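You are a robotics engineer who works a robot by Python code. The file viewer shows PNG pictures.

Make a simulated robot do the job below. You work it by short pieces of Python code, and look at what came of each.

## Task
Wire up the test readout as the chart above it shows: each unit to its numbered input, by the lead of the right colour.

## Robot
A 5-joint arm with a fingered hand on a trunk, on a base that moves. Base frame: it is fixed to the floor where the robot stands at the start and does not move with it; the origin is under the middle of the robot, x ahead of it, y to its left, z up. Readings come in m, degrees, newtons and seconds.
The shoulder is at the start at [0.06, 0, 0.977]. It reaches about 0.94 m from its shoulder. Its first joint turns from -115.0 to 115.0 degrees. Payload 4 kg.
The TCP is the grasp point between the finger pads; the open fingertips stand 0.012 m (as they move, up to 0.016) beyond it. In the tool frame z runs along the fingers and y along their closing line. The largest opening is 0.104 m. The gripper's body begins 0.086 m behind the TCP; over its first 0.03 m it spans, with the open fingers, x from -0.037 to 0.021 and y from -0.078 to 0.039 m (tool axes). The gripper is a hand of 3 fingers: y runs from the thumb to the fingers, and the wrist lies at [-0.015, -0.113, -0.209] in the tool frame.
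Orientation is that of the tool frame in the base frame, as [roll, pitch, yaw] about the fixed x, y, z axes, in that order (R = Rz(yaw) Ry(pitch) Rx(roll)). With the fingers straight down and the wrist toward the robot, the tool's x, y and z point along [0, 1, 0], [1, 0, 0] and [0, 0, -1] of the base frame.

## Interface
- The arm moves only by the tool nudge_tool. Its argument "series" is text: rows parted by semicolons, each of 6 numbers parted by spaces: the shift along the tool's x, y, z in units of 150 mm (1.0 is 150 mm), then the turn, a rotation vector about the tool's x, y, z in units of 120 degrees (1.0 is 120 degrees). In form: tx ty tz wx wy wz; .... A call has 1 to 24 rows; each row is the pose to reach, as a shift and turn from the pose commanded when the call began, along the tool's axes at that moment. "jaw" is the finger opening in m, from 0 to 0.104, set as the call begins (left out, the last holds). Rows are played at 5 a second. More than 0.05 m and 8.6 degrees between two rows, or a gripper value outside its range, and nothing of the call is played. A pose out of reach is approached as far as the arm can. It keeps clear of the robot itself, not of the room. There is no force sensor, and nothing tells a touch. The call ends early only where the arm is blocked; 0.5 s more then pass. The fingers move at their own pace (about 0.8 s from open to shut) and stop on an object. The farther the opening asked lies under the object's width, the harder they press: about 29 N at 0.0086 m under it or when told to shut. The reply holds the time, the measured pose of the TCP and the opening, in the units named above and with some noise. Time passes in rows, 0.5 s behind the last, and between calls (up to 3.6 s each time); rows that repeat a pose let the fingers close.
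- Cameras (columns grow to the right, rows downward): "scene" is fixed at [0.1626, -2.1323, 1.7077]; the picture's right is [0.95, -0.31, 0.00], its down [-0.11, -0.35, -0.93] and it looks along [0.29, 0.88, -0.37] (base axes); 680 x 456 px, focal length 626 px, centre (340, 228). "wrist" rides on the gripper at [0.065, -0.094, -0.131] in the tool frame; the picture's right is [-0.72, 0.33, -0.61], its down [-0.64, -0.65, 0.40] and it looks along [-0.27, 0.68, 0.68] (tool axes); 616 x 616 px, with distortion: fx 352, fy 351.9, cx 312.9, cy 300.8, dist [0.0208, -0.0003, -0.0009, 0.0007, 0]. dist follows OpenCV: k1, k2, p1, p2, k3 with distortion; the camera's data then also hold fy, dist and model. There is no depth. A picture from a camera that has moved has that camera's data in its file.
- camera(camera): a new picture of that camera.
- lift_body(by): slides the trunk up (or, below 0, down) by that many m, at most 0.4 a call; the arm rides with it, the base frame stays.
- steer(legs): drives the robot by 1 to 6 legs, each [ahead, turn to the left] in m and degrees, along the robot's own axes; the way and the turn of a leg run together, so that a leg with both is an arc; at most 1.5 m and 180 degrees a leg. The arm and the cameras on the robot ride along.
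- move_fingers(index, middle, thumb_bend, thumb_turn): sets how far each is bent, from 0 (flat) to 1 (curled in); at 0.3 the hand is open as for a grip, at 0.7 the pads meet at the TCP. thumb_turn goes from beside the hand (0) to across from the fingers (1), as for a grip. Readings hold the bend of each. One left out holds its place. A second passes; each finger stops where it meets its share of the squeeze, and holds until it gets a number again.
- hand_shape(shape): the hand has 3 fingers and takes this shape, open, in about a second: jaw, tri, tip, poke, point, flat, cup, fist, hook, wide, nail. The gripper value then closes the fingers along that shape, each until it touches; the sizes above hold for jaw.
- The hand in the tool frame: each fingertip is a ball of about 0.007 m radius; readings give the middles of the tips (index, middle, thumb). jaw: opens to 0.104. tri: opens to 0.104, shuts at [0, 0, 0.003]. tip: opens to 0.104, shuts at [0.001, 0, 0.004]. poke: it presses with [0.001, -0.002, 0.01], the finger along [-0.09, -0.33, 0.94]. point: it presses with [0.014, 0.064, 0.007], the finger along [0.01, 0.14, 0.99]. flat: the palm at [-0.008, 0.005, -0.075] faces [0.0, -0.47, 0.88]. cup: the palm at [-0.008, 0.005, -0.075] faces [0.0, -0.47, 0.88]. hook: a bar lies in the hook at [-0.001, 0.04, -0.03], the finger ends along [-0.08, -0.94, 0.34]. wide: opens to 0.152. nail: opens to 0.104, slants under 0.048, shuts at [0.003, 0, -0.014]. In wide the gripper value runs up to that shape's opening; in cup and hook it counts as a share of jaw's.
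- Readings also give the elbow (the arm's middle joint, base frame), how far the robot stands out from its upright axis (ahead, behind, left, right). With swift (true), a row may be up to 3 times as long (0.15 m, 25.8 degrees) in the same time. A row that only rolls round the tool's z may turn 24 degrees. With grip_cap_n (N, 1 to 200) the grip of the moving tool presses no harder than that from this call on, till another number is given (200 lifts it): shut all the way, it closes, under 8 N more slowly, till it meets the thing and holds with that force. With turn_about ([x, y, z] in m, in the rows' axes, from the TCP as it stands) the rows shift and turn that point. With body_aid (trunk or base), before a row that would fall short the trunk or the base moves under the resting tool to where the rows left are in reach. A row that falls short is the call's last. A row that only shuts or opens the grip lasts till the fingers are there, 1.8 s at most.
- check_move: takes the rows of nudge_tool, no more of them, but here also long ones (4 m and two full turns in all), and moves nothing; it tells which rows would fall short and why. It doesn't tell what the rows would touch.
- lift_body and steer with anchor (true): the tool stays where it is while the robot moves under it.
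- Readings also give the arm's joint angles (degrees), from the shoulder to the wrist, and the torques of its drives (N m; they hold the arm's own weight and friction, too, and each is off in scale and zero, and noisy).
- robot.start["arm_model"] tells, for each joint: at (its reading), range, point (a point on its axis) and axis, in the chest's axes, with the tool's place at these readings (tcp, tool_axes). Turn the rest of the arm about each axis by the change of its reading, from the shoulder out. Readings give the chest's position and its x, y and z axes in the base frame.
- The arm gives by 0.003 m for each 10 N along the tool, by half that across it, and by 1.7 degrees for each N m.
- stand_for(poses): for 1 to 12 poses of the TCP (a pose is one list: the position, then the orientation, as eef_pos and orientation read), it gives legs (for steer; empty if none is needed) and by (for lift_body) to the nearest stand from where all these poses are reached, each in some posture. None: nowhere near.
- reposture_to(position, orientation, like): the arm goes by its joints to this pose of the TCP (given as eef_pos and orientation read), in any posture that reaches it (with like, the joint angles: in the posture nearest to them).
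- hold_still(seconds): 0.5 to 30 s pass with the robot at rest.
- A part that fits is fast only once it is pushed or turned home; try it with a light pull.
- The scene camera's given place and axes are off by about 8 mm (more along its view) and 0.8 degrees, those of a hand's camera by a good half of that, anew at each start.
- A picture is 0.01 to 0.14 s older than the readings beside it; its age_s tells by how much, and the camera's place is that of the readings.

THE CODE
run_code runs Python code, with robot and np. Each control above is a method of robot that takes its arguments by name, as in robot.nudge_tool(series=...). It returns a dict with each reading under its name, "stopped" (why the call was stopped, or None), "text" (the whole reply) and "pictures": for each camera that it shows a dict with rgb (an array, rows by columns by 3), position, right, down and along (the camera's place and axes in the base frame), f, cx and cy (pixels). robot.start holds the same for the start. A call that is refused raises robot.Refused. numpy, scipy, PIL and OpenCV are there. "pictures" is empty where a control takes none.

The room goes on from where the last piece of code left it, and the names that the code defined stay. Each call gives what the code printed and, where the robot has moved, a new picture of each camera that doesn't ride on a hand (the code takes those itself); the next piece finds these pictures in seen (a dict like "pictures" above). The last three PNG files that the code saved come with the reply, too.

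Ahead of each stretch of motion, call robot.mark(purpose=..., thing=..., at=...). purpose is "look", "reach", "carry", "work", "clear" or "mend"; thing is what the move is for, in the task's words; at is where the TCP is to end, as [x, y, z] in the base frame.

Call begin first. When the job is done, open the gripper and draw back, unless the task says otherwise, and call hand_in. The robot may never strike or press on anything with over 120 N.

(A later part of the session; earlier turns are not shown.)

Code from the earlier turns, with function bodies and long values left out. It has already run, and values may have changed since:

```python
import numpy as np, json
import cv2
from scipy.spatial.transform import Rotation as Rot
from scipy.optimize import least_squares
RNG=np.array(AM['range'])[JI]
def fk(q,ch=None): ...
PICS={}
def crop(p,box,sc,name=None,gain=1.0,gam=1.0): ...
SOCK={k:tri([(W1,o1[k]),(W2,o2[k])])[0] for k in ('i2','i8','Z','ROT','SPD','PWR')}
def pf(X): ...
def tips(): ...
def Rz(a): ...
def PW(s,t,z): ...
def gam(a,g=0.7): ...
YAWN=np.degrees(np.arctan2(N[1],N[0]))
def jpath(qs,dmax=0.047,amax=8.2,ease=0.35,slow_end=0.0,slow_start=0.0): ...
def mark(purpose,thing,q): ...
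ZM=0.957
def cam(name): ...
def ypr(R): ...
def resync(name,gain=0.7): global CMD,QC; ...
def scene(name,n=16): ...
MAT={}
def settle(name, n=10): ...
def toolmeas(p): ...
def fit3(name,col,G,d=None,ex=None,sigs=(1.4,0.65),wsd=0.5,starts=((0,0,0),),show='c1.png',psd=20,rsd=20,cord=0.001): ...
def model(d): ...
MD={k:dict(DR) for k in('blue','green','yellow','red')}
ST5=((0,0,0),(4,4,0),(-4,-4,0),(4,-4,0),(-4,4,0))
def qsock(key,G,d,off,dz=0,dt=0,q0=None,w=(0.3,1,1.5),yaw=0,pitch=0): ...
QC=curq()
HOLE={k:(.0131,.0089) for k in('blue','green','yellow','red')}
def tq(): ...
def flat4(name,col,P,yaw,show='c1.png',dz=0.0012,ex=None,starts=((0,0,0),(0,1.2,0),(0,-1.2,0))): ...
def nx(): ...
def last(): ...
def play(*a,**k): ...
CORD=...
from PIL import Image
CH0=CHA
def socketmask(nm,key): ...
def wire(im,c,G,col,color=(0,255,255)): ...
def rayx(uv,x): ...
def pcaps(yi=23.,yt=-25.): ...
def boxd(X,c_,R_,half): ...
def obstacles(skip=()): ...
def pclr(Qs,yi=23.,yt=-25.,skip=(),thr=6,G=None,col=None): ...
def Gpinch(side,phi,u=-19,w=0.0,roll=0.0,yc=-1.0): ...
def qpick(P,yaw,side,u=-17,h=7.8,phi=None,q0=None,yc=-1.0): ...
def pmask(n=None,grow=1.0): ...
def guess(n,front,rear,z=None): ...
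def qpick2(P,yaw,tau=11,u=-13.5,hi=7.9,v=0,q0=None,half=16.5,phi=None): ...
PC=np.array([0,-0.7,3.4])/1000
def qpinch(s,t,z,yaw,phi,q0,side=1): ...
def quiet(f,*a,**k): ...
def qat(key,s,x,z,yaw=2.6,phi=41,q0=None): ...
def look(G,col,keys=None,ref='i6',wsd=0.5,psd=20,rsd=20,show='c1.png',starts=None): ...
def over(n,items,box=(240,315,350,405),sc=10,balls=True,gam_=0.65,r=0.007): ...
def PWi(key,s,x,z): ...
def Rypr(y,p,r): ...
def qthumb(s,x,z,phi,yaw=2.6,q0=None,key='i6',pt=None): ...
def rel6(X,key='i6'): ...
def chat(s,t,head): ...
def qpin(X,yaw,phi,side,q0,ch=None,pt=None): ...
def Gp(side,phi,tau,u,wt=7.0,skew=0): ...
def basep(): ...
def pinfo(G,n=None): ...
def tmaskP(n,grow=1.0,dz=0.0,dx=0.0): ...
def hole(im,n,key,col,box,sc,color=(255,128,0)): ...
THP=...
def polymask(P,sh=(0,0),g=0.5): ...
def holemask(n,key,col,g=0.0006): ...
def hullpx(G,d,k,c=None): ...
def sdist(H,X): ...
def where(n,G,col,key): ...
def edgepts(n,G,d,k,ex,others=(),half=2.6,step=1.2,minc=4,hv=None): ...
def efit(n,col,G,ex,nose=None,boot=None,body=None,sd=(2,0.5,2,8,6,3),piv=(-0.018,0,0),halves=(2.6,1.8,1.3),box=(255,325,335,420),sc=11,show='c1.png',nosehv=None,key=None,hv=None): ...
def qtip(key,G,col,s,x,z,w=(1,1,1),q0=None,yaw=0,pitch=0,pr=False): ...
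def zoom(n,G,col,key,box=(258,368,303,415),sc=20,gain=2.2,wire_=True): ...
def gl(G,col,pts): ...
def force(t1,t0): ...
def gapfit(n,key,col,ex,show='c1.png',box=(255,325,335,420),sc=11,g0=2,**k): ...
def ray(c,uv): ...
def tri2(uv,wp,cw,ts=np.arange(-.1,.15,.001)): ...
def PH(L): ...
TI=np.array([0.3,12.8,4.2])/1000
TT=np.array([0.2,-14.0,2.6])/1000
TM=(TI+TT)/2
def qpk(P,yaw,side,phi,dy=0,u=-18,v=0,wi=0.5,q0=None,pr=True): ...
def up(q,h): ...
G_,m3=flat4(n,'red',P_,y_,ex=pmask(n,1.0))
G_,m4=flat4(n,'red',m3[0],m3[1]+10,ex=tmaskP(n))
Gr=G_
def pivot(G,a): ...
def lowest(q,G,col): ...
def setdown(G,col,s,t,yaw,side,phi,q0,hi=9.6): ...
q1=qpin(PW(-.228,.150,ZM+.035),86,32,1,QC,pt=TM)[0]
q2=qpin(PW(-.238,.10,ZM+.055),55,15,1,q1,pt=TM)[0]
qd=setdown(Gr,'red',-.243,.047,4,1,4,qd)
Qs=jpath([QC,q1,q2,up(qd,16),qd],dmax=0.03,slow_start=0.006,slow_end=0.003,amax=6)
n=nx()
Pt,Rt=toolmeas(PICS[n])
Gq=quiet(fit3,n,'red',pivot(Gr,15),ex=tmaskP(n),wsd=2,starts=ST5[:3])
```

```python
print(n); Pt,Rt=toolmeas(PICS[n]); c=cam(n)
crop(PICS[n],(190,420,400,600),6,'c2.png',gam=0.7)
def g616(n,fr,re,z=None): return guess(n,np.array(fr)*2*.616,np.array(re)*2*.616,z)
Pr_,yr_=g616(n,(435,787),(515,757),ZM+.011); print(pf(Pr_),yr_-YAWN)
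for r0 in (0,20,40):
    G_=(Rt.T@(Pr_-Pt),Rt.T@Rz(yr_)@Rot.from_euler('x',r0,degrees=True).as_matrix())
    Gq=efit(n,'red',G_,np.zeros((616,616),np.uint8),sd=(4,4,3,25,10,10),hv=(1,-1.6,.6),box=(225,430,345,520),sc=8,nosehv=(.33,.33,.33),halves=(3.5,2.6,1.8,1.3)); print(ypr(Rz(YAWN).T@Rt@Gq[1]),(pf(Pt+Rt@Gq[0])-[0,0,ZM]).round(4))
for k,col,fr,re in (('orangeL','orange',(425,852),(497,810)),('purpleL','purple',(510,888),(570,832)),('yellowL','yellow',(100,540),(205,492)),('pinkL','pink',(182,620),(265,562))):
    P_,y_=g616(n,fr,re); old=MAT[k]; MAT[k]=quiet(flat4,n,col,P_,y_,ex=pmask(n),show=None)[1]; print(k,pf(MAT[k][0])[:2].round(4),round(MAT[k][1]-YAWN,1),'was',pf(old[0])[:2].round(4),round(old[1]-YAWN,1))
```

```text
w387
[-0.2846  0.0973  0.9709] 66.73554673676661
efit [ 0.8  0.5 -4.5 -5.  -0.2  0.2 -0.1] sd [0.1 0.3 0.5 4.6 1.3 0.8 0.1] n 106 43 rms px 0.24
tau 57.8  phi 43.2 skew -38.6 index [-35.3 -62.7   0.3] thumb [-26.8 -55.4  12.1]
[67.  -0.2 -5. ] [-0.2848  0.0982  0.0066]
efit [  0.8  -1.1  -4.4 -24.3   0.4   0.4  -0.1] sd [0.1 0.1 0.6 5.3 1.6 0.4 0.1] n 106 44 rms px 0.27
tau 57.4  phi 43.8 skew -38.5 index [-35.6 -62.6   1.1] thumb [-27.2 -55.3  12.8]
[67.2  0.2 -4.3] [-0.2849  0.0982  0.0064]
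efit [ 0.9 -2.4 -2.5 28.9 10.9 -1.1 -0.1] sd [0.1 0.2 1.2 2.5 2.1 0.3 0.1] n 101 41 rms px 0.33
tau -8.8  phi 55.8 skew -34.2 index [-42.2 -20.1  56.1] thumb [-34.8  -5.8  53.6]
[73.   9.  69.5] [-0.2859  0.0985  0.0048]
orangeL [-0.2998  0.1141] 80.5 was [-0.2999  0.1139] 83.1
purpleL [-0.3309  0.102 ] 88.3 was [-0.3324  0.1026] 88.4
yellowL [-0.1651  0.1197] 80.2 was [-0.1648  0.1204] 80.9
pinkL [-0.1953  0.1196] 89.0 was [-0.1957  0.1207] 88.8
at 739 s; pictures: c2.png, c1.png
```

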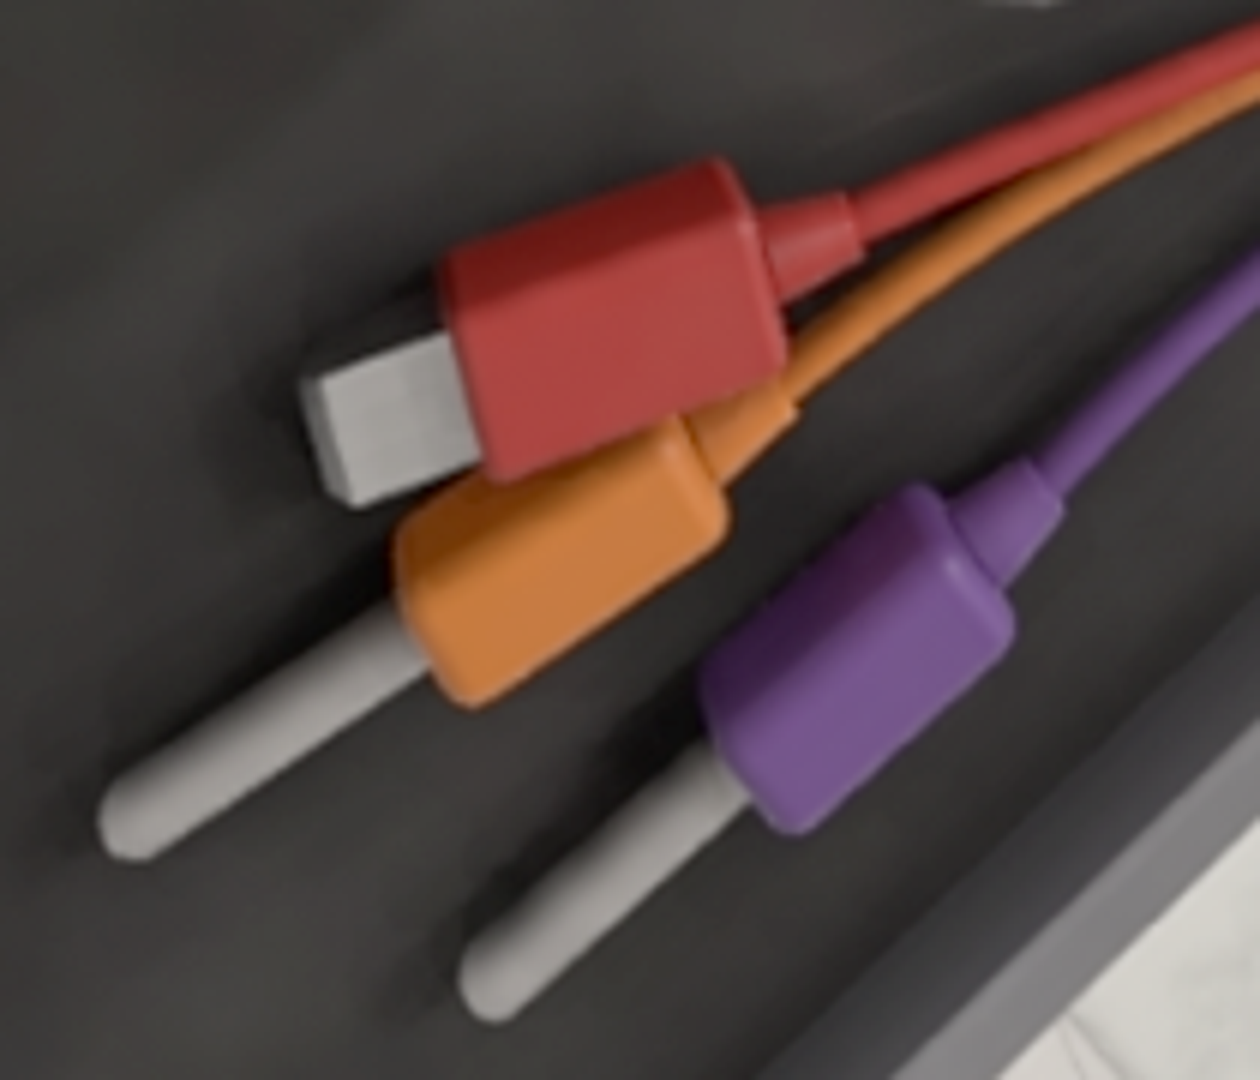

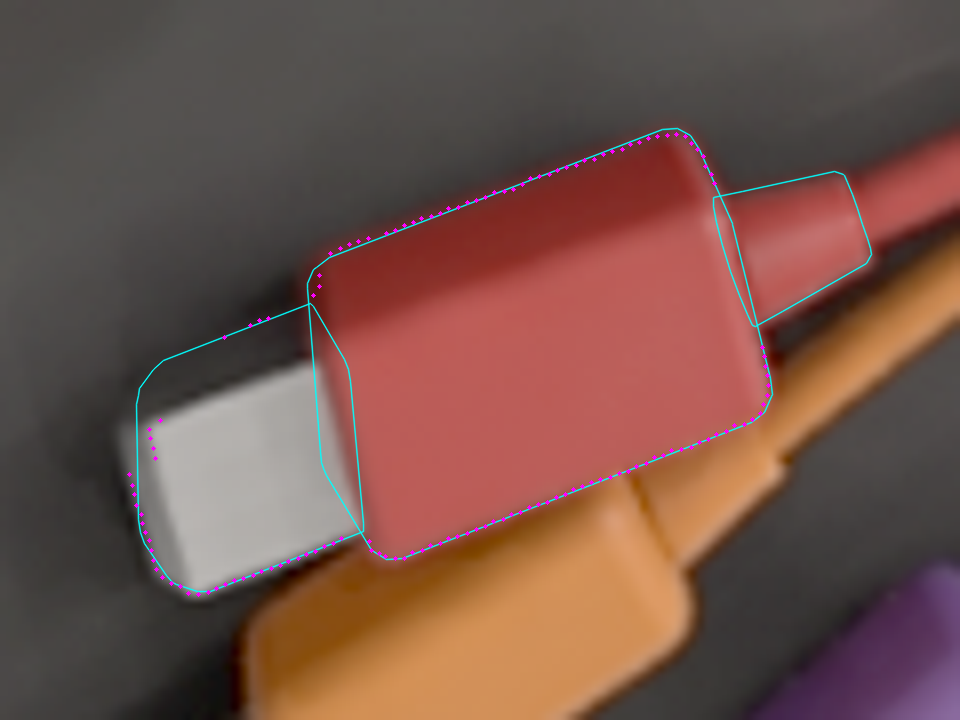

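```python
print({k:(pf(v[0])[:2].round(4),round(v[1]-YAWN,1)) for k,v in MAT.items()})
print({k:np.round(pf(v)*1000).tolist() for k,v in CORD.items()})
print(MD, HOLE, PC,TI,TT,TM, RNG, QC, basep(), YAWN, THP)
print({k:pf(v).round(4) for k,v in SOCK.items()})
print([k for k in PICS][-5:])
p=robot.camera(camera='scene')['pictures']['scene']; Image.fromarray(p['rgb']).resize((1360,912),Image.LANCZOS).save('c1.png')
p=robot.camera(camera='wrist')['pictures']['wrist']; Image.fromarray(p['rgb']).resize((1232,1232),Image.LANCZOS).save('c2.png')
```

```text
{'yellowL': (array([-0.1651,  0.1197]), np.float64(80.2)), 'pinkL': (array([-0.1953,  0.1196]), np.float64(89.0)), 'redL': (array([-0.221 ,  0.1735]), np.float64(66.8)), 'orangeL': (array([-0.2998,  0.1141]), np.float64(80.5)), 'purpleL': (array([-0.3309,  0.102 ]), np.float64(88.3)), 'yellowR': (array([-0.1594, -0.3973]), np.float64(-86.2)), 'pinkR': (array([-0.1951, -0.4024]), np.float64(-89.7)), 'orangeR': (array([-0.2996, -0.4083]), np.float64(-90.1)), 'purpleR': (array([-0.3301, -0.4198]), np.float64(-89.7)), 'whiteR': (array([-0.2397, -0.3593]), np.float64(-64.6))}
{'blue i6': [[-37.0, -190.0, 1030.0], [-44.0, -190.0, 1027.0], [-68.0, -187.0, 1016.0], [-94.0, -180.0, 1006.0], [-119.0, -174.0, 994.0], [-143.0, -181.0, 984.0], [-172.0, -200.0, 972.0], [-188.0, -225.0, 966.0]], 'red i3': [[-37.0, -97.0, 1030.0], [-70.0, -97.0, 1025.0], [-100.0, -97.0, 1012.0], [-140.0, -97.0, 988.0], [-180.0, -97.0, 965.0]], 'green i1': [[-37.0, -35.0, 1030.0], [-80.0, -35.0, 1022.0], [-120.0, -36.0, 995.0], [-152.0, -38.0, 970.0], [-174.0, -30.0, 964.0]], 'blue Z': [[-37.0, -321.0, 1110.0], [-47.0, -321.0, 1103.0], [-58.0, -320.0, 1087.0], [-78.0, -318.0, 1055.0], [-105.0, -310.0, 1015.0], [-140.0, -295.0, 980.0], [-165.0, -275.0, 968.0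], [-190.0, -240.0, 965.0]], 'green Y': [[-37.0, 36.0, 1110.0], [-66.0, 39.0, 1102.0], [-98.0, 48.0, 1082.0], [-131.0, 57.0, 1047.0], [-152.0, 55.0, 1010.0], [-165.0, 40.0, 980.0], [-176.0, 12.0, 964.0]]}
{'blue': {'L': 0.0282, 'W': 0.0162, 'H': 0.0122, 'Ln': 0.0128, 'Wn': 0.0126, 'Hn': 0.008, 'rr': 0.002, 'rn': 0.001, 'lt': 0.00185, 'tp': 0.0009, 'bv': 0.0004, 'Lb': 0.0088, 'rb0': 0.00415, 'rb1': 0.003, 'rc': 0.0023, 'ch': 0.0012}, 'green': {'L': 0.0282, 'W': 0.0162, 'H': 0.0122, 'Ln': 0.0128, 'Wn': 0.0126, 'Hn': 0.008, 'rr': 0.002, 'rn': 0.001, 'lt': 0.00185, 'tp': 0.0009, 'bv': 0.0004, 'Lb': 0.0088, 'rb0': 0.00415, 'rb1': 0.003, 'rc': 0.0023, 'ch': 0.0012}, 'yellow': {'L': 0.0282, 'W': 0.0162, 'H': 0.0122, 'Ln': 0.0128, 'Wn': 0.0126, 'Hn': 0.008, 'rr': 0.002, 'rn': 0.001, 'lt': 0.00185, 'tp': 0.0009, 'bv': 0.0004, 'Lb': 0.0088, 'rb0': 0.00415, 'rb1': 0.003, 'rc': 0.0023, 'ch': 0.0012}, 'red': {'L': 0.0282, 'W': 0.0162, 'H': 0.0122, 'Ln': 0.0128, 'Wn': 0.0126, 'Hn': 0.008, 'rr': 0.002, 'rn': 0.001, 'lt': 0.00185, 'tp': 0.0009, 'bv': 0.0004, 'Lb': 0.0088, 'rb0': 0.00415, 'rb1': 0.003, 'rc': 0.0023, 'ch': 0.0012}, 'white': {'L': 0.0283, 'W': 0.0174, 'H': 0.012, 'Ln': 0.0086, 'Wn': 0.0131, 'Hn': 0.0047, 'rr': 0.002, 'rn': 0.0008, 'lt': 0.0015, 'tp': 0.0007, 'bv': 0.0004, 'Lb': 0.0088, 'rb0': 0.004, 'rb1': 0.003, 'rc': 0.0023, 'ch': 0.0012}, 'orange': {'L': 0.028, 'W': 0.0132, 'H': 0.0125, 'Ln': 0.0298, 'Wn': 0.0065, 'Hn': 0.0065, 'rr': 0.0027, 'rn': 0.001, 'lt': 0.002, 'tp': 0.0009, 'bv': 0.0004, 'Lb': 0.0088, 'rb0': 0.0043, 'rb1': 0.0031, 'rc': 0.0023, 'ch': 0.0012, 'round': 1}, 'purple': {'L': 0.028, 'W': 0.0132, 'H': 0.0125, 'Ln': 0.0298, 'Wn': 0.0065, 'Hn': 0.0065, 'rr': 0.0027, 'rn': 0.001, 'lt': 0.002, 'tp': 0.0009, 'bv': 0.0004, 'Lb': 0.0088, 'rb0': 0.0043, 'rb1':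 0.0031, 'rc': 0.0023, 'ch': 0.0012, 'round': 1}, 'pink': {'L': 0.028, 'W': 0.0132, 'H': 0.0125, 'Ln': 0.0091, 'Wn': 0.0054, 'Hn': 0.0054, 'rr': 0.0027, 'rn': 0.001, 'lt': 0.002, 'tp': 0.0009, 'bv': 0.0004, 'Lb': 0.0088, 'rb0': 0.0043, 'rb1': 0.0031, 'rc': 0.0023, 'ch': 0.0012, 'round': 1}} {'blue': (0.0131, 0.0089), 'green': (0.0131, 0.0089), 'yellow': (0.0131, 0.0089), 'red': (0.0131, 0.0089), 'white': (0.0137, 0.0055), 'pink': (0.0065, 0.0065), 'orange': (0.0073, 0.0073), 'purple': (0.0073, 0.0073)} [ 0.     -0.0007  0.0034] [0.0003 0.0128 0.0042] [ 0.0002 -0.014   0.0026] [ 0.0003 -0.0006  0.0034] [[-112.   112. ]
 [ -18.   155. ]
 [   2.   147. ]
 [-115.   115. ]
 [-171.3  171.3]] [-94.1927  46.9375  91.5446  37.9709 118.5127] [ -0.7071  -0.2986 -54.4103] 6.210297909832572 [[271.3 387. ]
 [271.3 392. ]
 [273.  395.2]
 [279.  399.6]
 [281.5 400. ]
 [285.  402.5]
 [305.  413. ]
 [330.  420. ]
 [345.  400. ]
 [345.  362. ]
 [329.  366. ]
 [311.  367.3]
 [306.  365.5]
 [302.  362.8]
 [298.  363.5]
 [294.  365.8]
 [288.  366.3]
 [282.5 368. ]
 [277.  372. ]
 [273.5 377.5]
 [272.  382. ]]
{'i2': array([ 0.    , -0.0659,  1.0299]), 'i8': array([ 0.    , -0.2518,  1.0299]), 'Z': array([-0.    , -0.3207,  1.1099]), 'ROT': array([-0.    , -0.4045,  1.1099]), 'SPD': array([-0.    , -0.3206,  1.0299]), 'PWR': array([-0.    , -0.4046,  1.0299]), 'i3': array([ 0.    , -0.0969,  1.0299]), 'i4': array([ 0.    , -0.1279,  1.0299]), 'i5': array([ 0.    , -0.1589,  1.0299]), 'i6': array([ 0.    , -0.1899,  1.0299]), 'i7': array([ 0.    , -0.2208,  1.0299]), 'X': array([-0.    ,  0.1192,  1.1099]), 'Y': array([-0.    ,  0.0351,  1.1099]), 'EDG': array([-0.    ,  0.1193,  1.0299]), 'HND': array([-0.    ,  0.0352,  1.0299]), 'i1': array([ 0.    , -0.0349,  1.0299])}
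['w384', 's96', 'w385', 'w386', 'w387']
at 739 s; pictures: c1.png, c2.png
```

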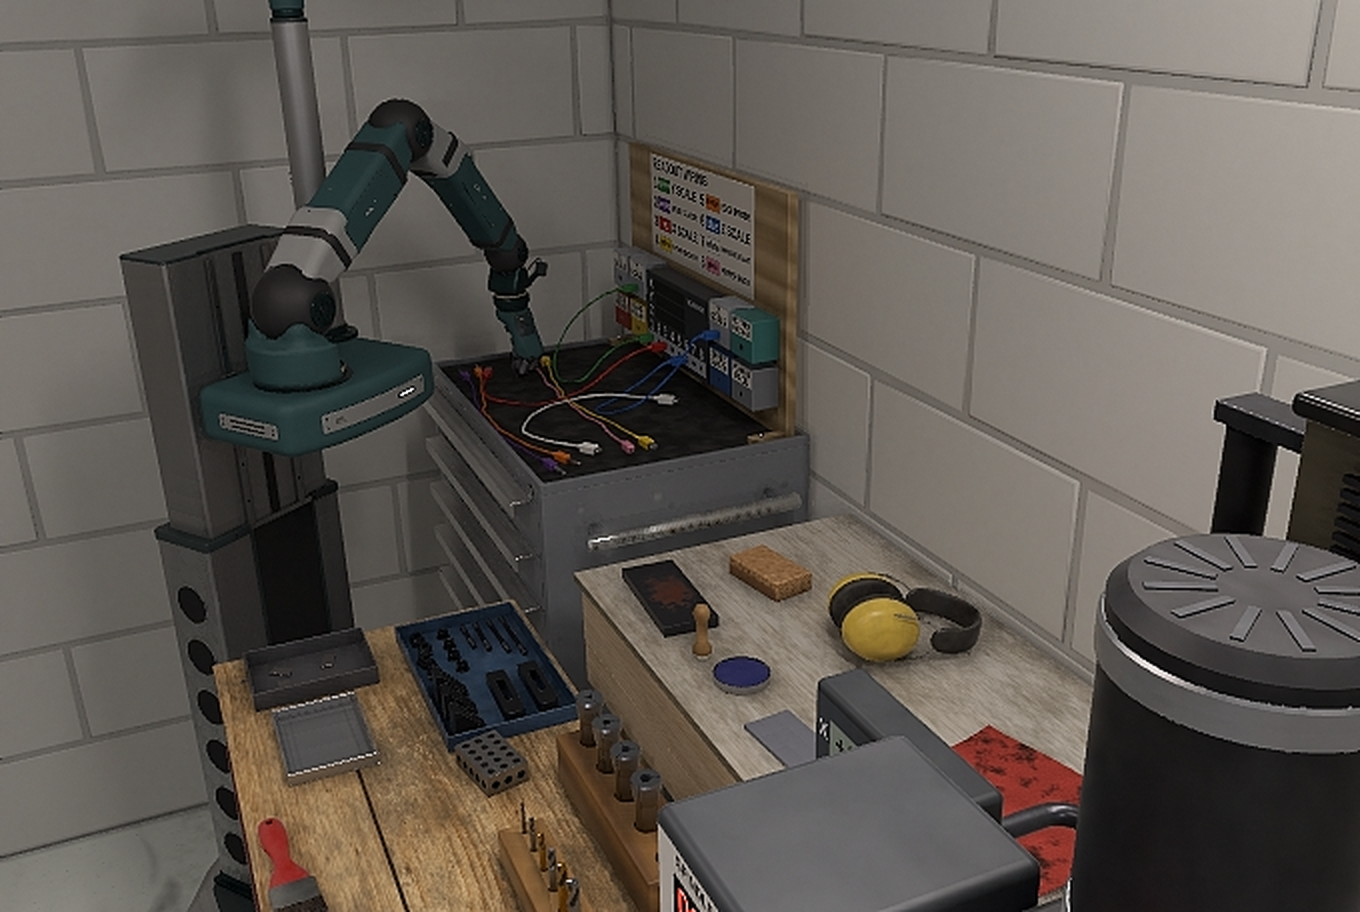

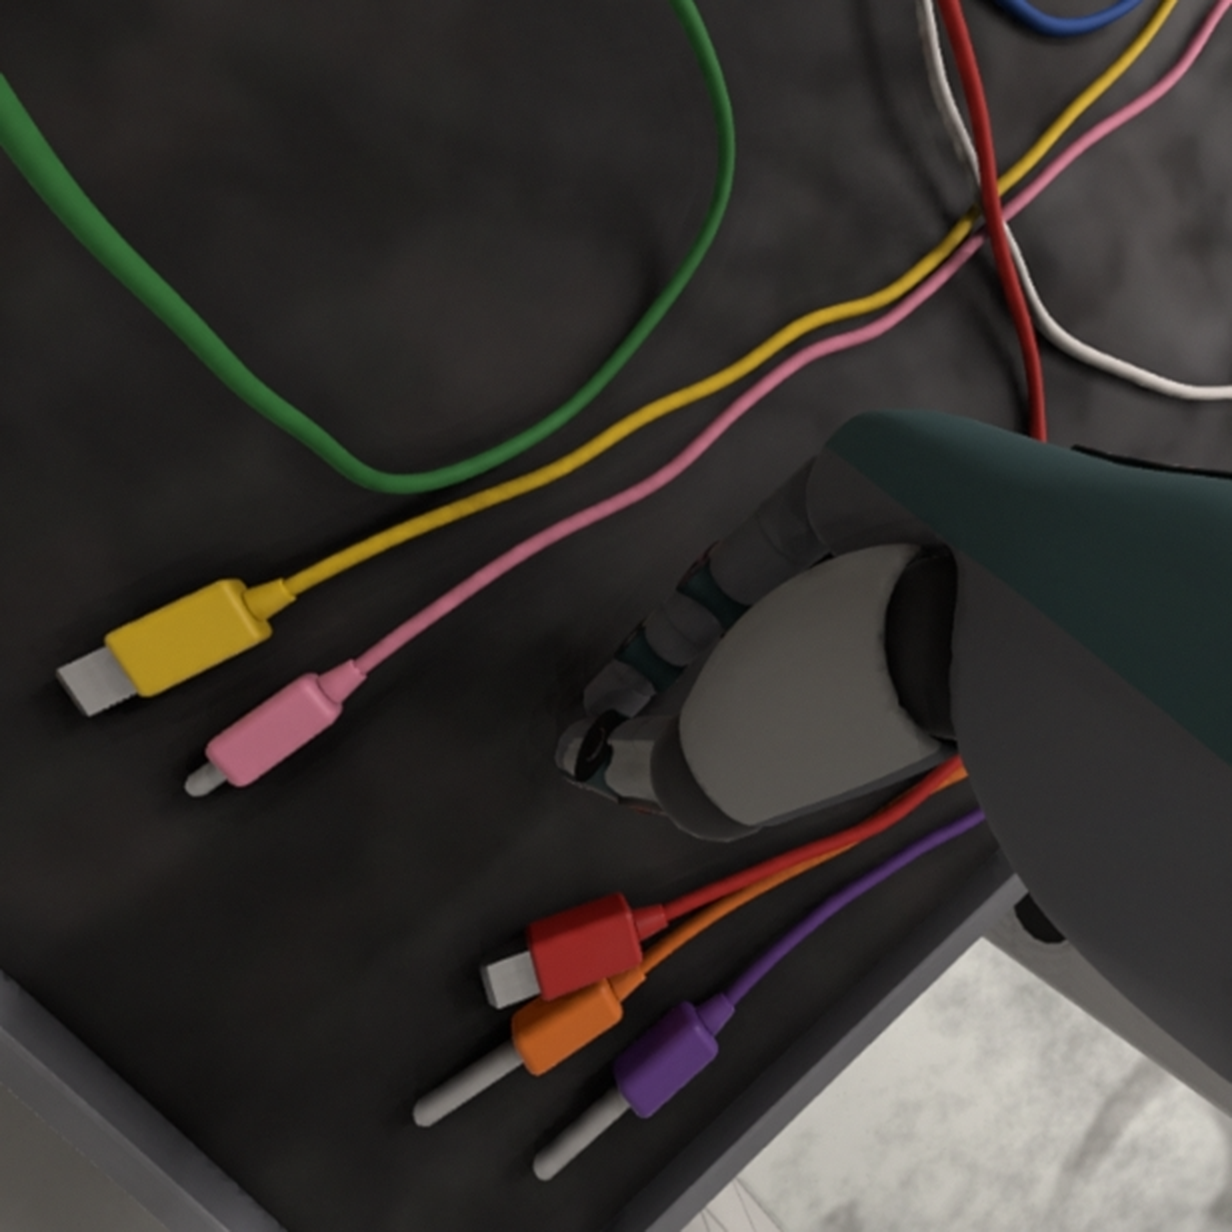

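```python
MAT['redL']=(PW(-.2848,.0982,ZM+.0072),YAWN+67)
print(pf(CH0[0]), tips())
# final mirrored pick options
for (s_,t_,y_) in [(-.268,.075,12),(-.262,.06,10),(-.255,.065,10),(-.25,.05,8)]:
    q=qpk(PW(s_,t_,ZM+.0072),YAWN+y_,-1,64,u=-18,wi=1.6,q0=[-90,50,100,-30,-100]); print('   ',pclr([q],skip=('redL',),thr=4))
# orange L thumb-left pick and EDG
P_,y_=MAT['orangeL']
for phi in (35,50):
    q=qpk(P_,y_,1,phi,u=-16,wi=1.6,q0=QC); print('   ',pclr([q],skip=('redL','orangeL'),thr=4))
    G=Gp(1,phi,12,-16,wt=4)
    for q0 in ([-90,50,90,0,60],[-90,50,90,0,0]):
        q,e=qsock('EDG',G,MD['orange'],-.029,q0=q0,w=(0.0001,1,1)); print(phi,q.round(1),e,pclr([q],yi=13,yt=-14,thr=4))
```

```text
[-0.7081 -0.2984  1.25  ] [[ 0.001   0.0077  0.0046]
 [-0.0086 -0.0039 -0.0511]
 [-0.0004 -0.0084  0.0031]]
q [-104.8   51.   123.2  -60.8  -77.4] tau 4.5 index [-17.3  13.3   1.6] thumb [-18.7 -13.3   4.5]
    [(-9.5, 'idx1', 'orangeL', 0), (-8.9, 'idx2', 'orangeL', 0), (-3.4, 'idx2', 'purpleL', 0), (-2.4, 'idx3', 'purpleL', 0), (0.8, 'idx1', 'mat', 0)]
q [-103.4   51.3  124.4  -63.4  -76. ] tau 2.9 index [-17.3  13.4   1.6] thumb [-18.7 -13.4   3.7]
    [(-2.0, 'idx3', 'purpleL', 0), (-0.8, 'idx2', 'purpleL', 0), (-0.3, 'idx2', 'orangeL', 0), (0.3, 'idx1', 'orangeL', 0), (1.1, 'idx1', 'mat', 0), (3.2, 'th1', 'mat', 0)]
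q [-103.2   51.4  122.9  -61.6  -76.5] tau 3.4 index [-17.3  13.4   1.6] thumb [-18.7 -13.4   4. ]
    [(-4.7, 'idx2', 'orangeL', 0), (-1.2, 'idx1', 'orangeL', 0), (-0.2, 'idx3', 'purpleL', 0), (1.0, 'idx1', 'mat', 0), (2.1, 'idx2', 'purpleL', 0), (3.1, 'idx3', 'orangeL', 0), (3.6, 'th1', 'mat', 0)]
q [-101.8   51.8  124.1  -64.4  -74.9] tau 1.5 index [-17.3  13.4   1.6] thumb [-18.7 -13.4   3.1]
    [(1.3, 'idx1', 'mat', 0), (2.4, 'th1', 'mat', 0)]
q [-100.5   42.6  112.    -8.3   73.5] tau 22.1 index [-15.5 -12.2   1.6] thumb [-16.5  12.2  12.8]
    [(-2.2, 'idx1', 'mat', 0), (1.5, 'th1', 'purpleL', 0)]
35 [-89.3  63.6  59.6  22.8 153.1] [51.8  0.   0. ] [(-11.5, 'palmI', '~green Y', 0), (-8.8, 'palmM', '~green Y', 0)]
35 [-89.3  63.6  59.6  22.8 153.1] [51.8  0.   0. ] [(-11.5, 'palmI', '~green Y', 0), (-8.8, 'palmM', '~green Y', 0)]
q [-100.5   45.8  119.4  -32.9   80.4] tau 17.8 index [-15.4 -12.6   1.6] thumb [-16.6  12.6  10.7]
    [(-1.5, 'idx1', 'mat', 0), (-1.2, 'th1', 'purpleL', 0)]
50 [-90.1  62.   71.2  -0.8 170.8] [69.1  1.1  1.6] [(-11.6, 'palmI', '~green Y', 0), (-7.6, 'palmM', '~green Y', 0), (-4.5, 'th3', '~green Y', 0), (-2.4, 'flange', '~green Y', 0)]
50 [-90.1  62.   71.2  -0.8 170.8] [69.1  1.1  1.6] [(-11.6, 'palmI', '~green Y', 0), (-7.6, 'palmM', '~green Y', 0), (-4.5, 'th3', '~green Y', 0), (-2.4, 'flange', '~green Y', 0)]
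at 739 s; pictures: none, as the robot has not moved
```

```python
TIo=np.array([.0003,.0195,.0042])
def qidx(s,t,h,lam,tau,q0,pt=TIo):
    "index tip at (s,t,h mm); closing line thumb->index along lam; thumb high by tau"
    X=PW(s,t,ZM+h/1000); yd=Rz(YAWN+lam)@np.array([np.cos(np.radians(tau)),0,-np.sin(np.radians(tau))])
    def f(q):
        P,R=fk(q); return np.r_[(P+R@pt-X)*1e4,(R[:,1]-yd)*300]
    s_=least_squares(f,np.clip(np.array(q0,float),RNG[:,0]+.6,RNG[:,1]-.6),bounds=(RNG[:,0]+.5,RNG[:,1]-.5))
    if np.abs(s_.fun).max()>.5: print('!! qidx',s_.fun.round(1))
    return s_.x
for lam,tau in [(35,22),(25,22),(45,22)]:
    qA=qidx(-.2865,.1215,10,lam,tau,[-100,45,110,0,30]); R=Rz(YAWN).T@fk(qA)[1]; print(lam,qA.round(1),'z',R[:,2].round(2),pclr([qA],yi=19.5,yt=-21,thr=5))
```

```text
35 [-102.7   49.3   86.2   29.    15.7] z [-0.35 -0.15 -0.92] [(-1.9, 'idx1', 'orangeL', 0), (1.2, 'idx1', 'redL', 0), (2.8, 'idx1', 'mat', 0)]
25 [-102.5   48.4   88.6   26.5   27.2] z [-0.4  -0.03 -0.92] [(-1.9, 'idx1', 'orangeL', 0), (1.2, 'idx1', 'redL', 0), (2.8, 'idx1', 'mat', 0), (4.4, 'th1', 'purpleL', 0)]
45 [-103.1   50.    84.7   30.3    4.5] z [-0.28 -0.25 -0.93] [(-1.9, 'idx1', 'orangeL', 0), (1.2, 'idx1', 'redL', 0), (2.8, 'idx1', 'mat', 0), (4.2, 'th1', 'orangeL', 0)]
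at 739 s; pictures: none, as the robot has not moved
```

```python
qA=qidx(-.2865,.1215,10,20,22,[-100,45,110,0,30]); qH=up(qA,16)
qm=up(QC,30); qm[4]-=15
Qs=jpath([QC,qm,up(qA,34),qH],slow_end=.012); print(len(Qs),pclr(Qs,yi=19.5,yt=-21,thr=6))
robot.mark(purpose='mend',thing='red plug',at=[round(float(v),4) for v in fk(qA)[0]])
play(Qs,jaw=.026,cap=6); n=nx(); settle(n); print(n,tips())
G,(P_,y_)=flat4(n,'red',*MAT['redL'],ex=pmask(n),show='c1.png')
crop(PICS[n],(150,260,400,510),4,'c2.png',gam=.7)
```

```text
14 []
t 742.5 rows 14 stopped None | err mm [-2.2 -0.7 -0.8] deg [-0.01  0.14 -0.01] | q [-102.5   46.1   90.5   26.1   33.3] gap 0.0218
w388 [[ 0.      0.0189  0.0045]
 [-0.0082 -0.003  -0.0463]
 [ 0.0001 -0.0213  0.0026]]
flat [-0.2855  0.0985] yaw 67.7 moved [-0.   0.7] 0.7 rms 23.2
theta -143.7 nose down 16.3 left side down -5.7 front XHD [-25.4   6.5  27.9] index [19.4 12.2 17.9] thumb [-5.4 39.1 34.8]
at 742 s; pictures: scene, c1.png, c2.png
```

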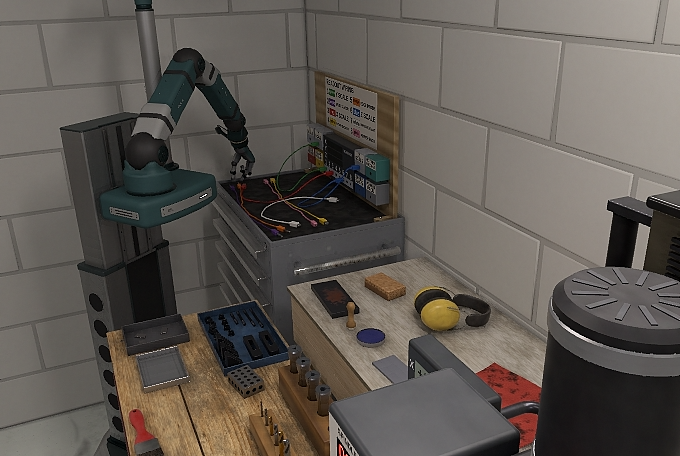

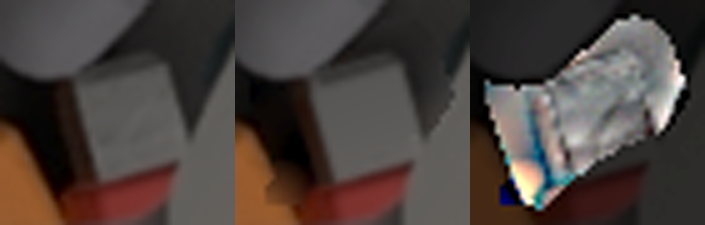

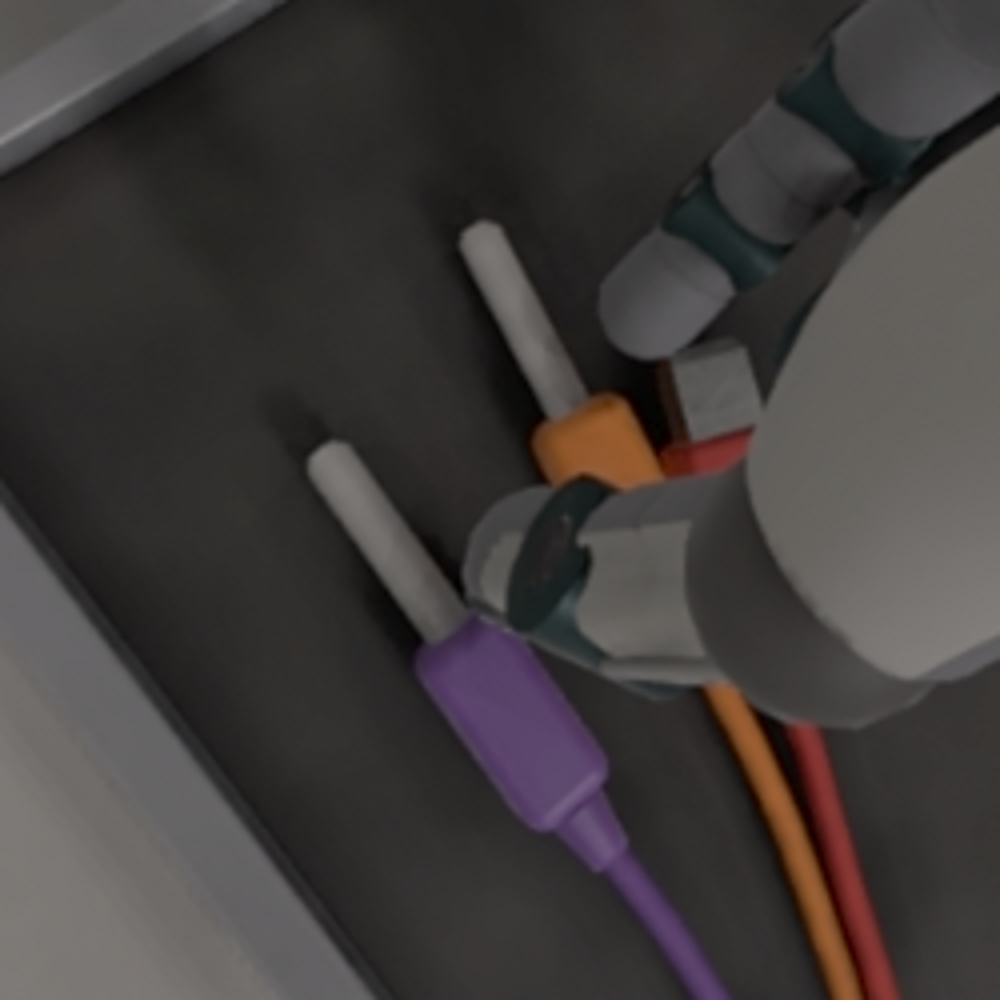

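```python
resync(last(),0.9)
pts=[(-.2875,.122,17),(-.2873,.1215,10.5),(-.2845,.117,10.2),(-.281,.112,10.2),(-.277,.1065,10.2),(-.272,.1005,10.2),(-.267,.0945,10.2)]
Qs=[]; q=QC
for s_,t_,h_ in pts: q=qidx(s_,t_,h_,20,22,q); Qs.append(q)
mark('mend','red plug',Qs[-1]); play(Qs); n=nx(); settle(n); print(n)
crop(PICS[n],(150,260,400,510),4,'c2.png',gam=.7)
c=scene('s97'); crop(c,(205,150,325,230),8,'c1.png',gam=.7)
```

```text
t 744.3 rows 7 stopped None | err mm [ 2.  -0.   0.4] deg [ 0.08 -0.2   0.22] | q [-99.2  47.3  90.9  24.8  29.1] gap 0.0218
settled after 2
w389
at 744 s; pictures: scene, c2.png, c1.png
```

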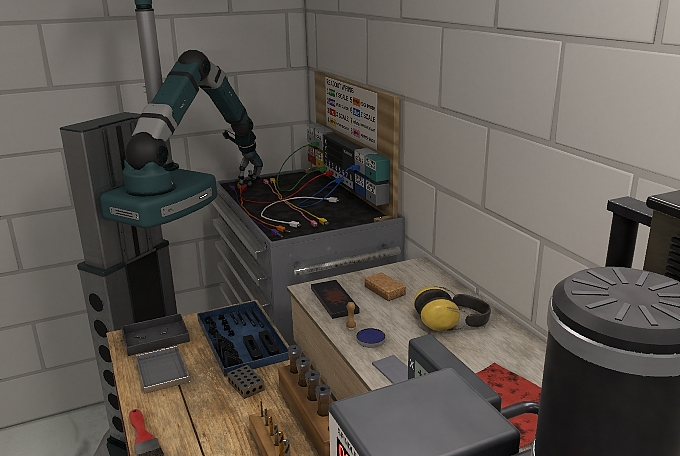

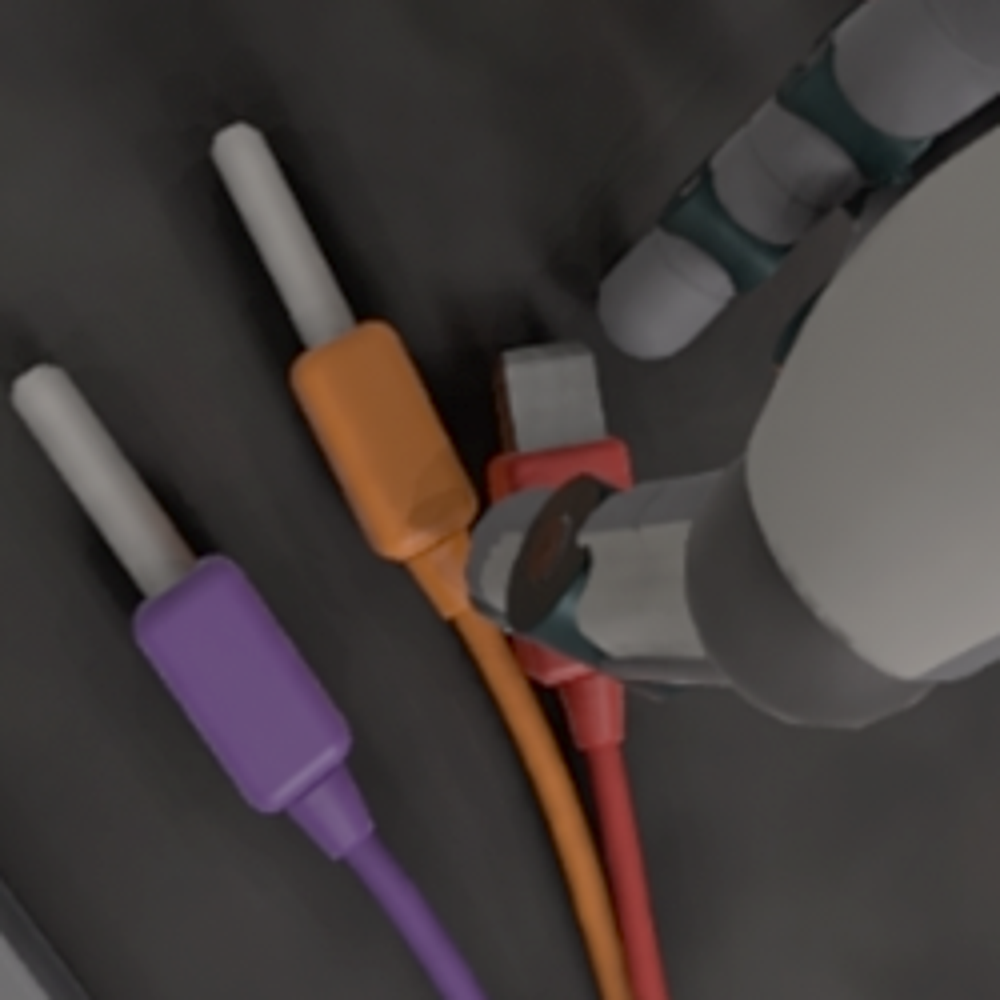

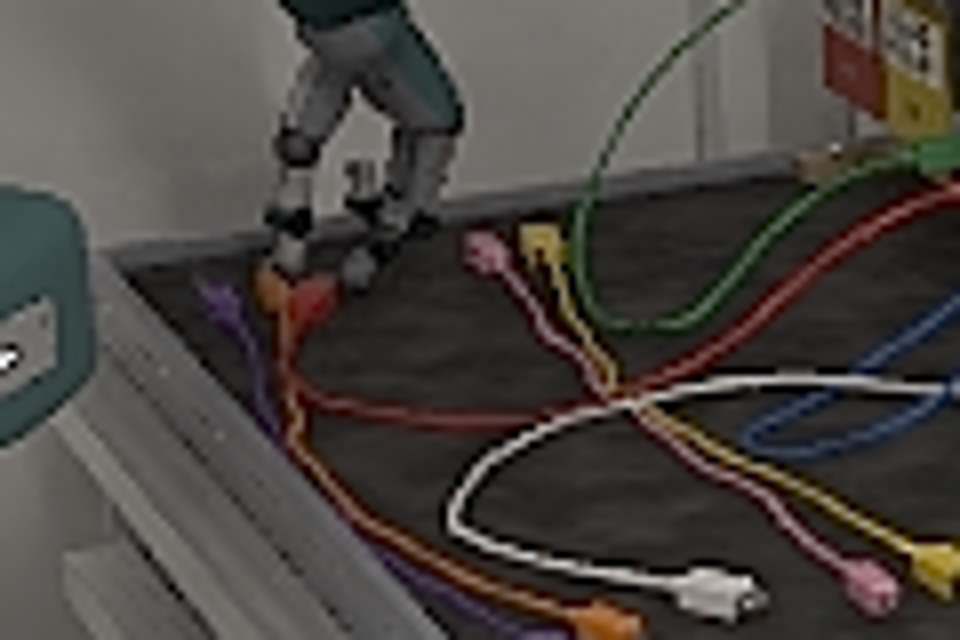

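```python
n=last(); cv=lambda x,y:(np.array([x,y])/4+[150,260])*2
P_,y_=guess(n,cv(560,470),cv(585,675)); G,MAT['redL']=flat4(n,'red',P_,y_,ex=pmask(n),show='c1.png')
G,MAT['orangeL']=flat4(n,'orange',*MAT['orangeL'],ex=pmask(n),show='c2.png')
G,MAT['purpleL']=flat4(n,'purple',*MAT['purpleL'],ex=pmask(n),show=None)
crop(PICS[n],(0,0,616,616),2,'c3.png',gam=.7)
```

```text
flat [-0.286   0.0873] yaw 61.4 moved [3.4 0.4] 1.5 rms 14.4
theta -136.3 nose down 16.3 left side down -4.8 front XHD [-0.9 -9.1 12.5] index [ 15.5 -14.7   3.3] thumb [-12.2   9.3  20. ]
flat [-0.3008  0.1152] yaw 80.3 moved [1.  1.2] -0.1 rms 9.7
theta -155.7 nose down 13.8 left side down -9.8 front XHD [ 29.9 -16.   15.1] index [-15.2 -38.2   3.1] thumb [-33.6  -6.6  19.8]
flat [-0.3319  0.1031] yaw 88.4 moved [1.1 1. ] 0.0 rms 8.8
theta -163.8 nose down 12.2 left side down -11.6 front XHD [ 27.4 -48.    6.1] index [ -7.4 -66.4   3.1] thumb [-21.2 -32.5  19.8]
at 744 s; pictures: c1.png, c2.png, c3.png
```

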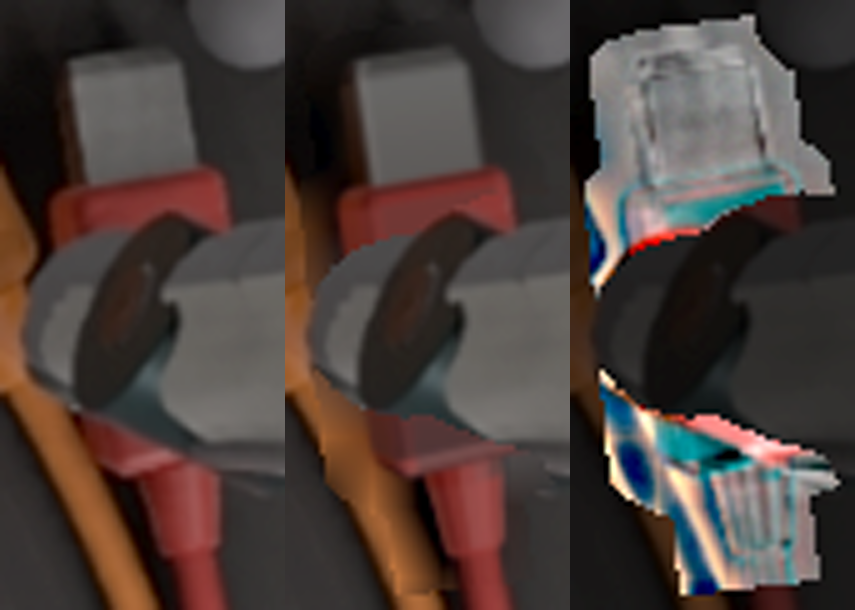

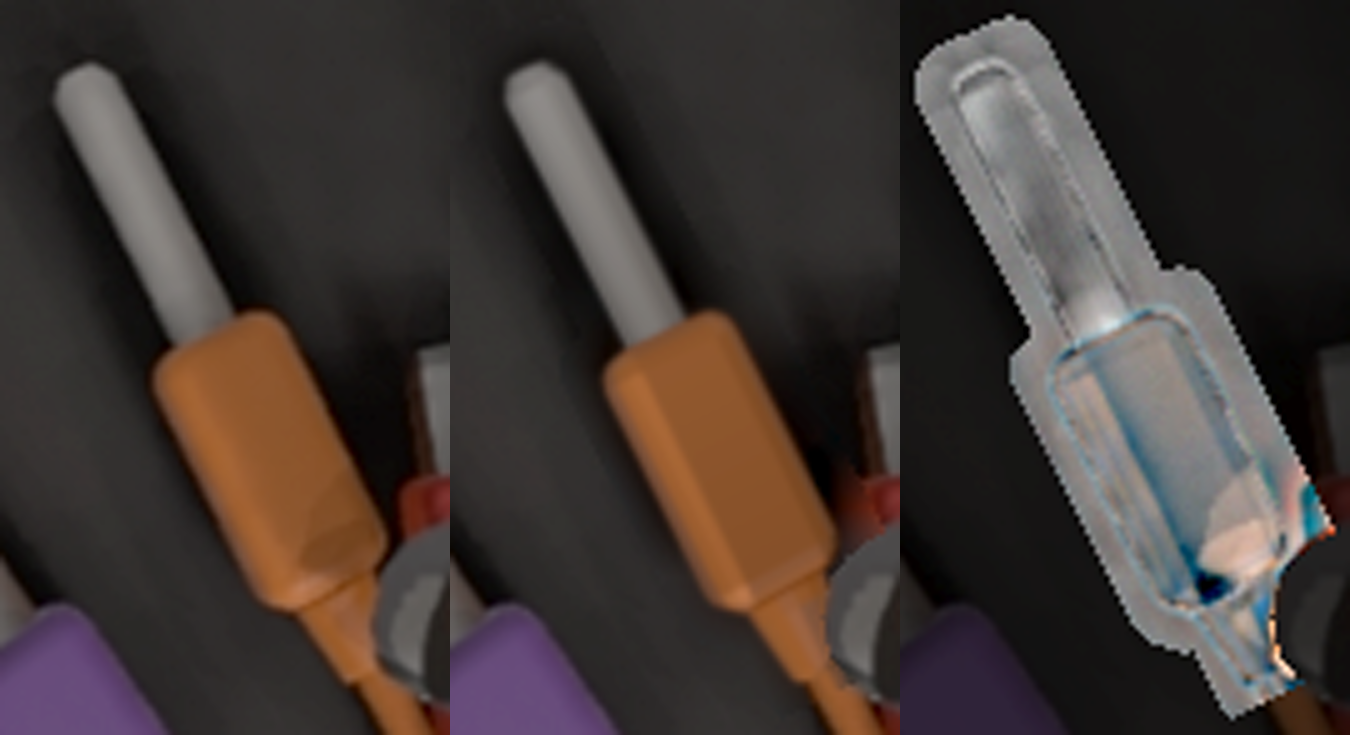

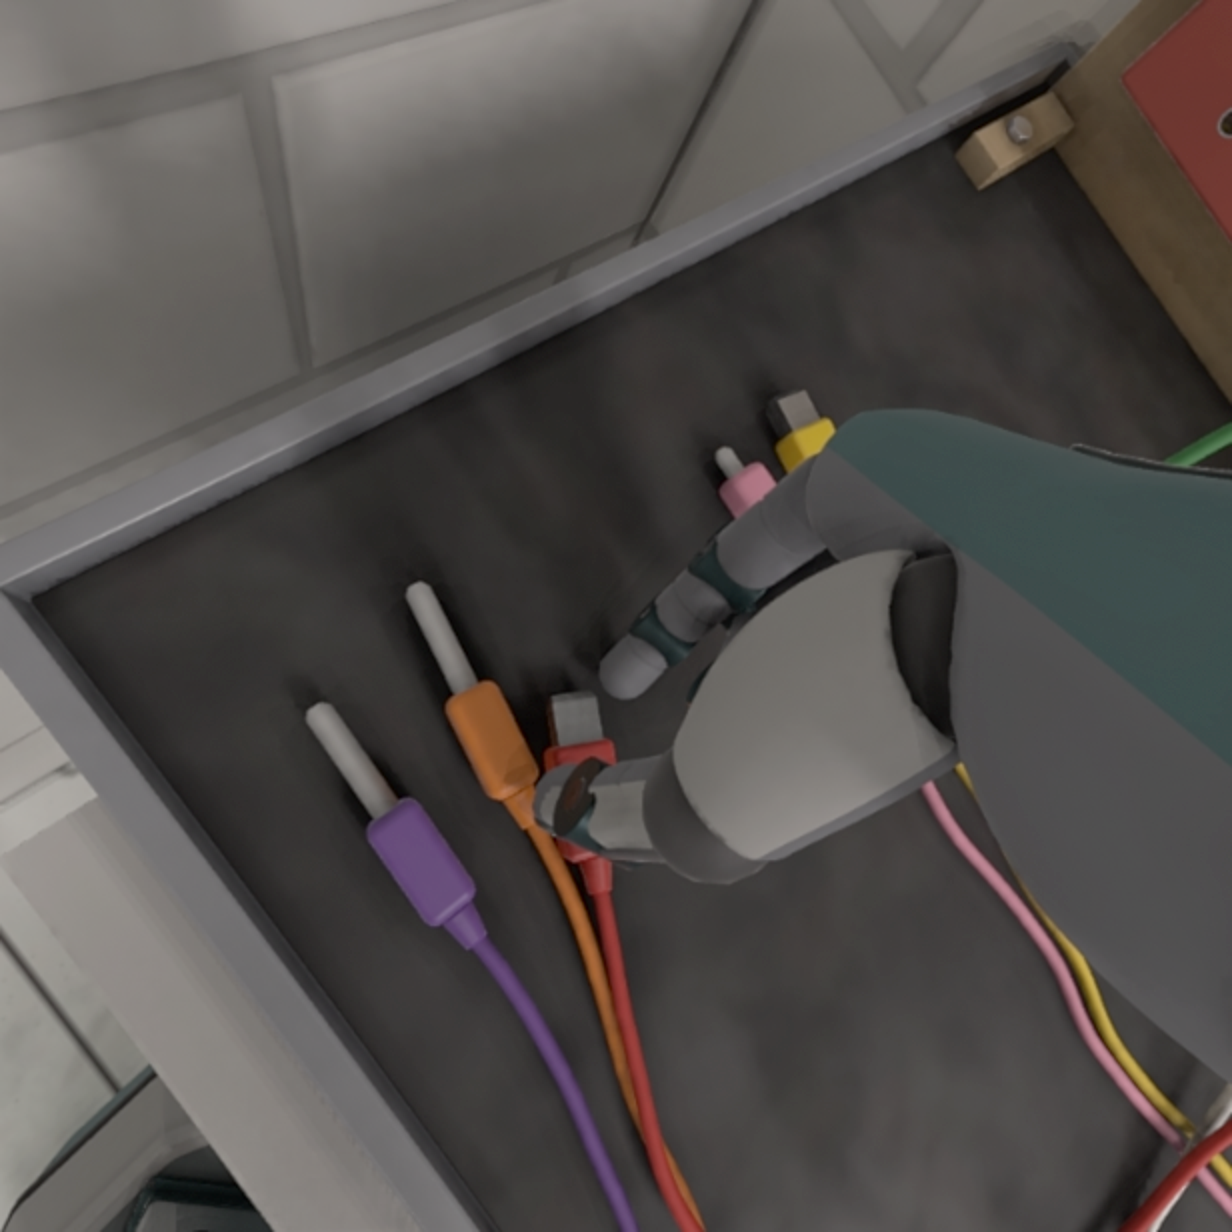

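```python
ks=[k for k in PICS if k.startswith('s')][-10:]; print(ks)
ims=[np.array(crop(PICS[k],(205,130,405,250),2.6,gam=.7)) for k in ks[-9:]]
Image.fromarray(np.vstack([np.hstack(ims[i:i+3]) for i in (0,3,6)])).save('c1.png')
ws=['w%d'%i for i in range(362,386,2)]
ims=[cv2.putText(cv2.resize(gam(PICS[k]['rgb']),(400,400),interpolation=cv2.INTER_AREA),k,(5,20),0,.7,(255,255,0),2) for k in ws]
Image.fromarray(np.vstack([np.hstack(ims[i:i+4]) for i in (0,4,8)])).save('c2.png')
```

```text
['sK', 'sc_a', 's90', 's91', 's92', 's93', 's94', 's95', 's96', 's97']
at 744 s; pictures: c1.png, c2.png
```

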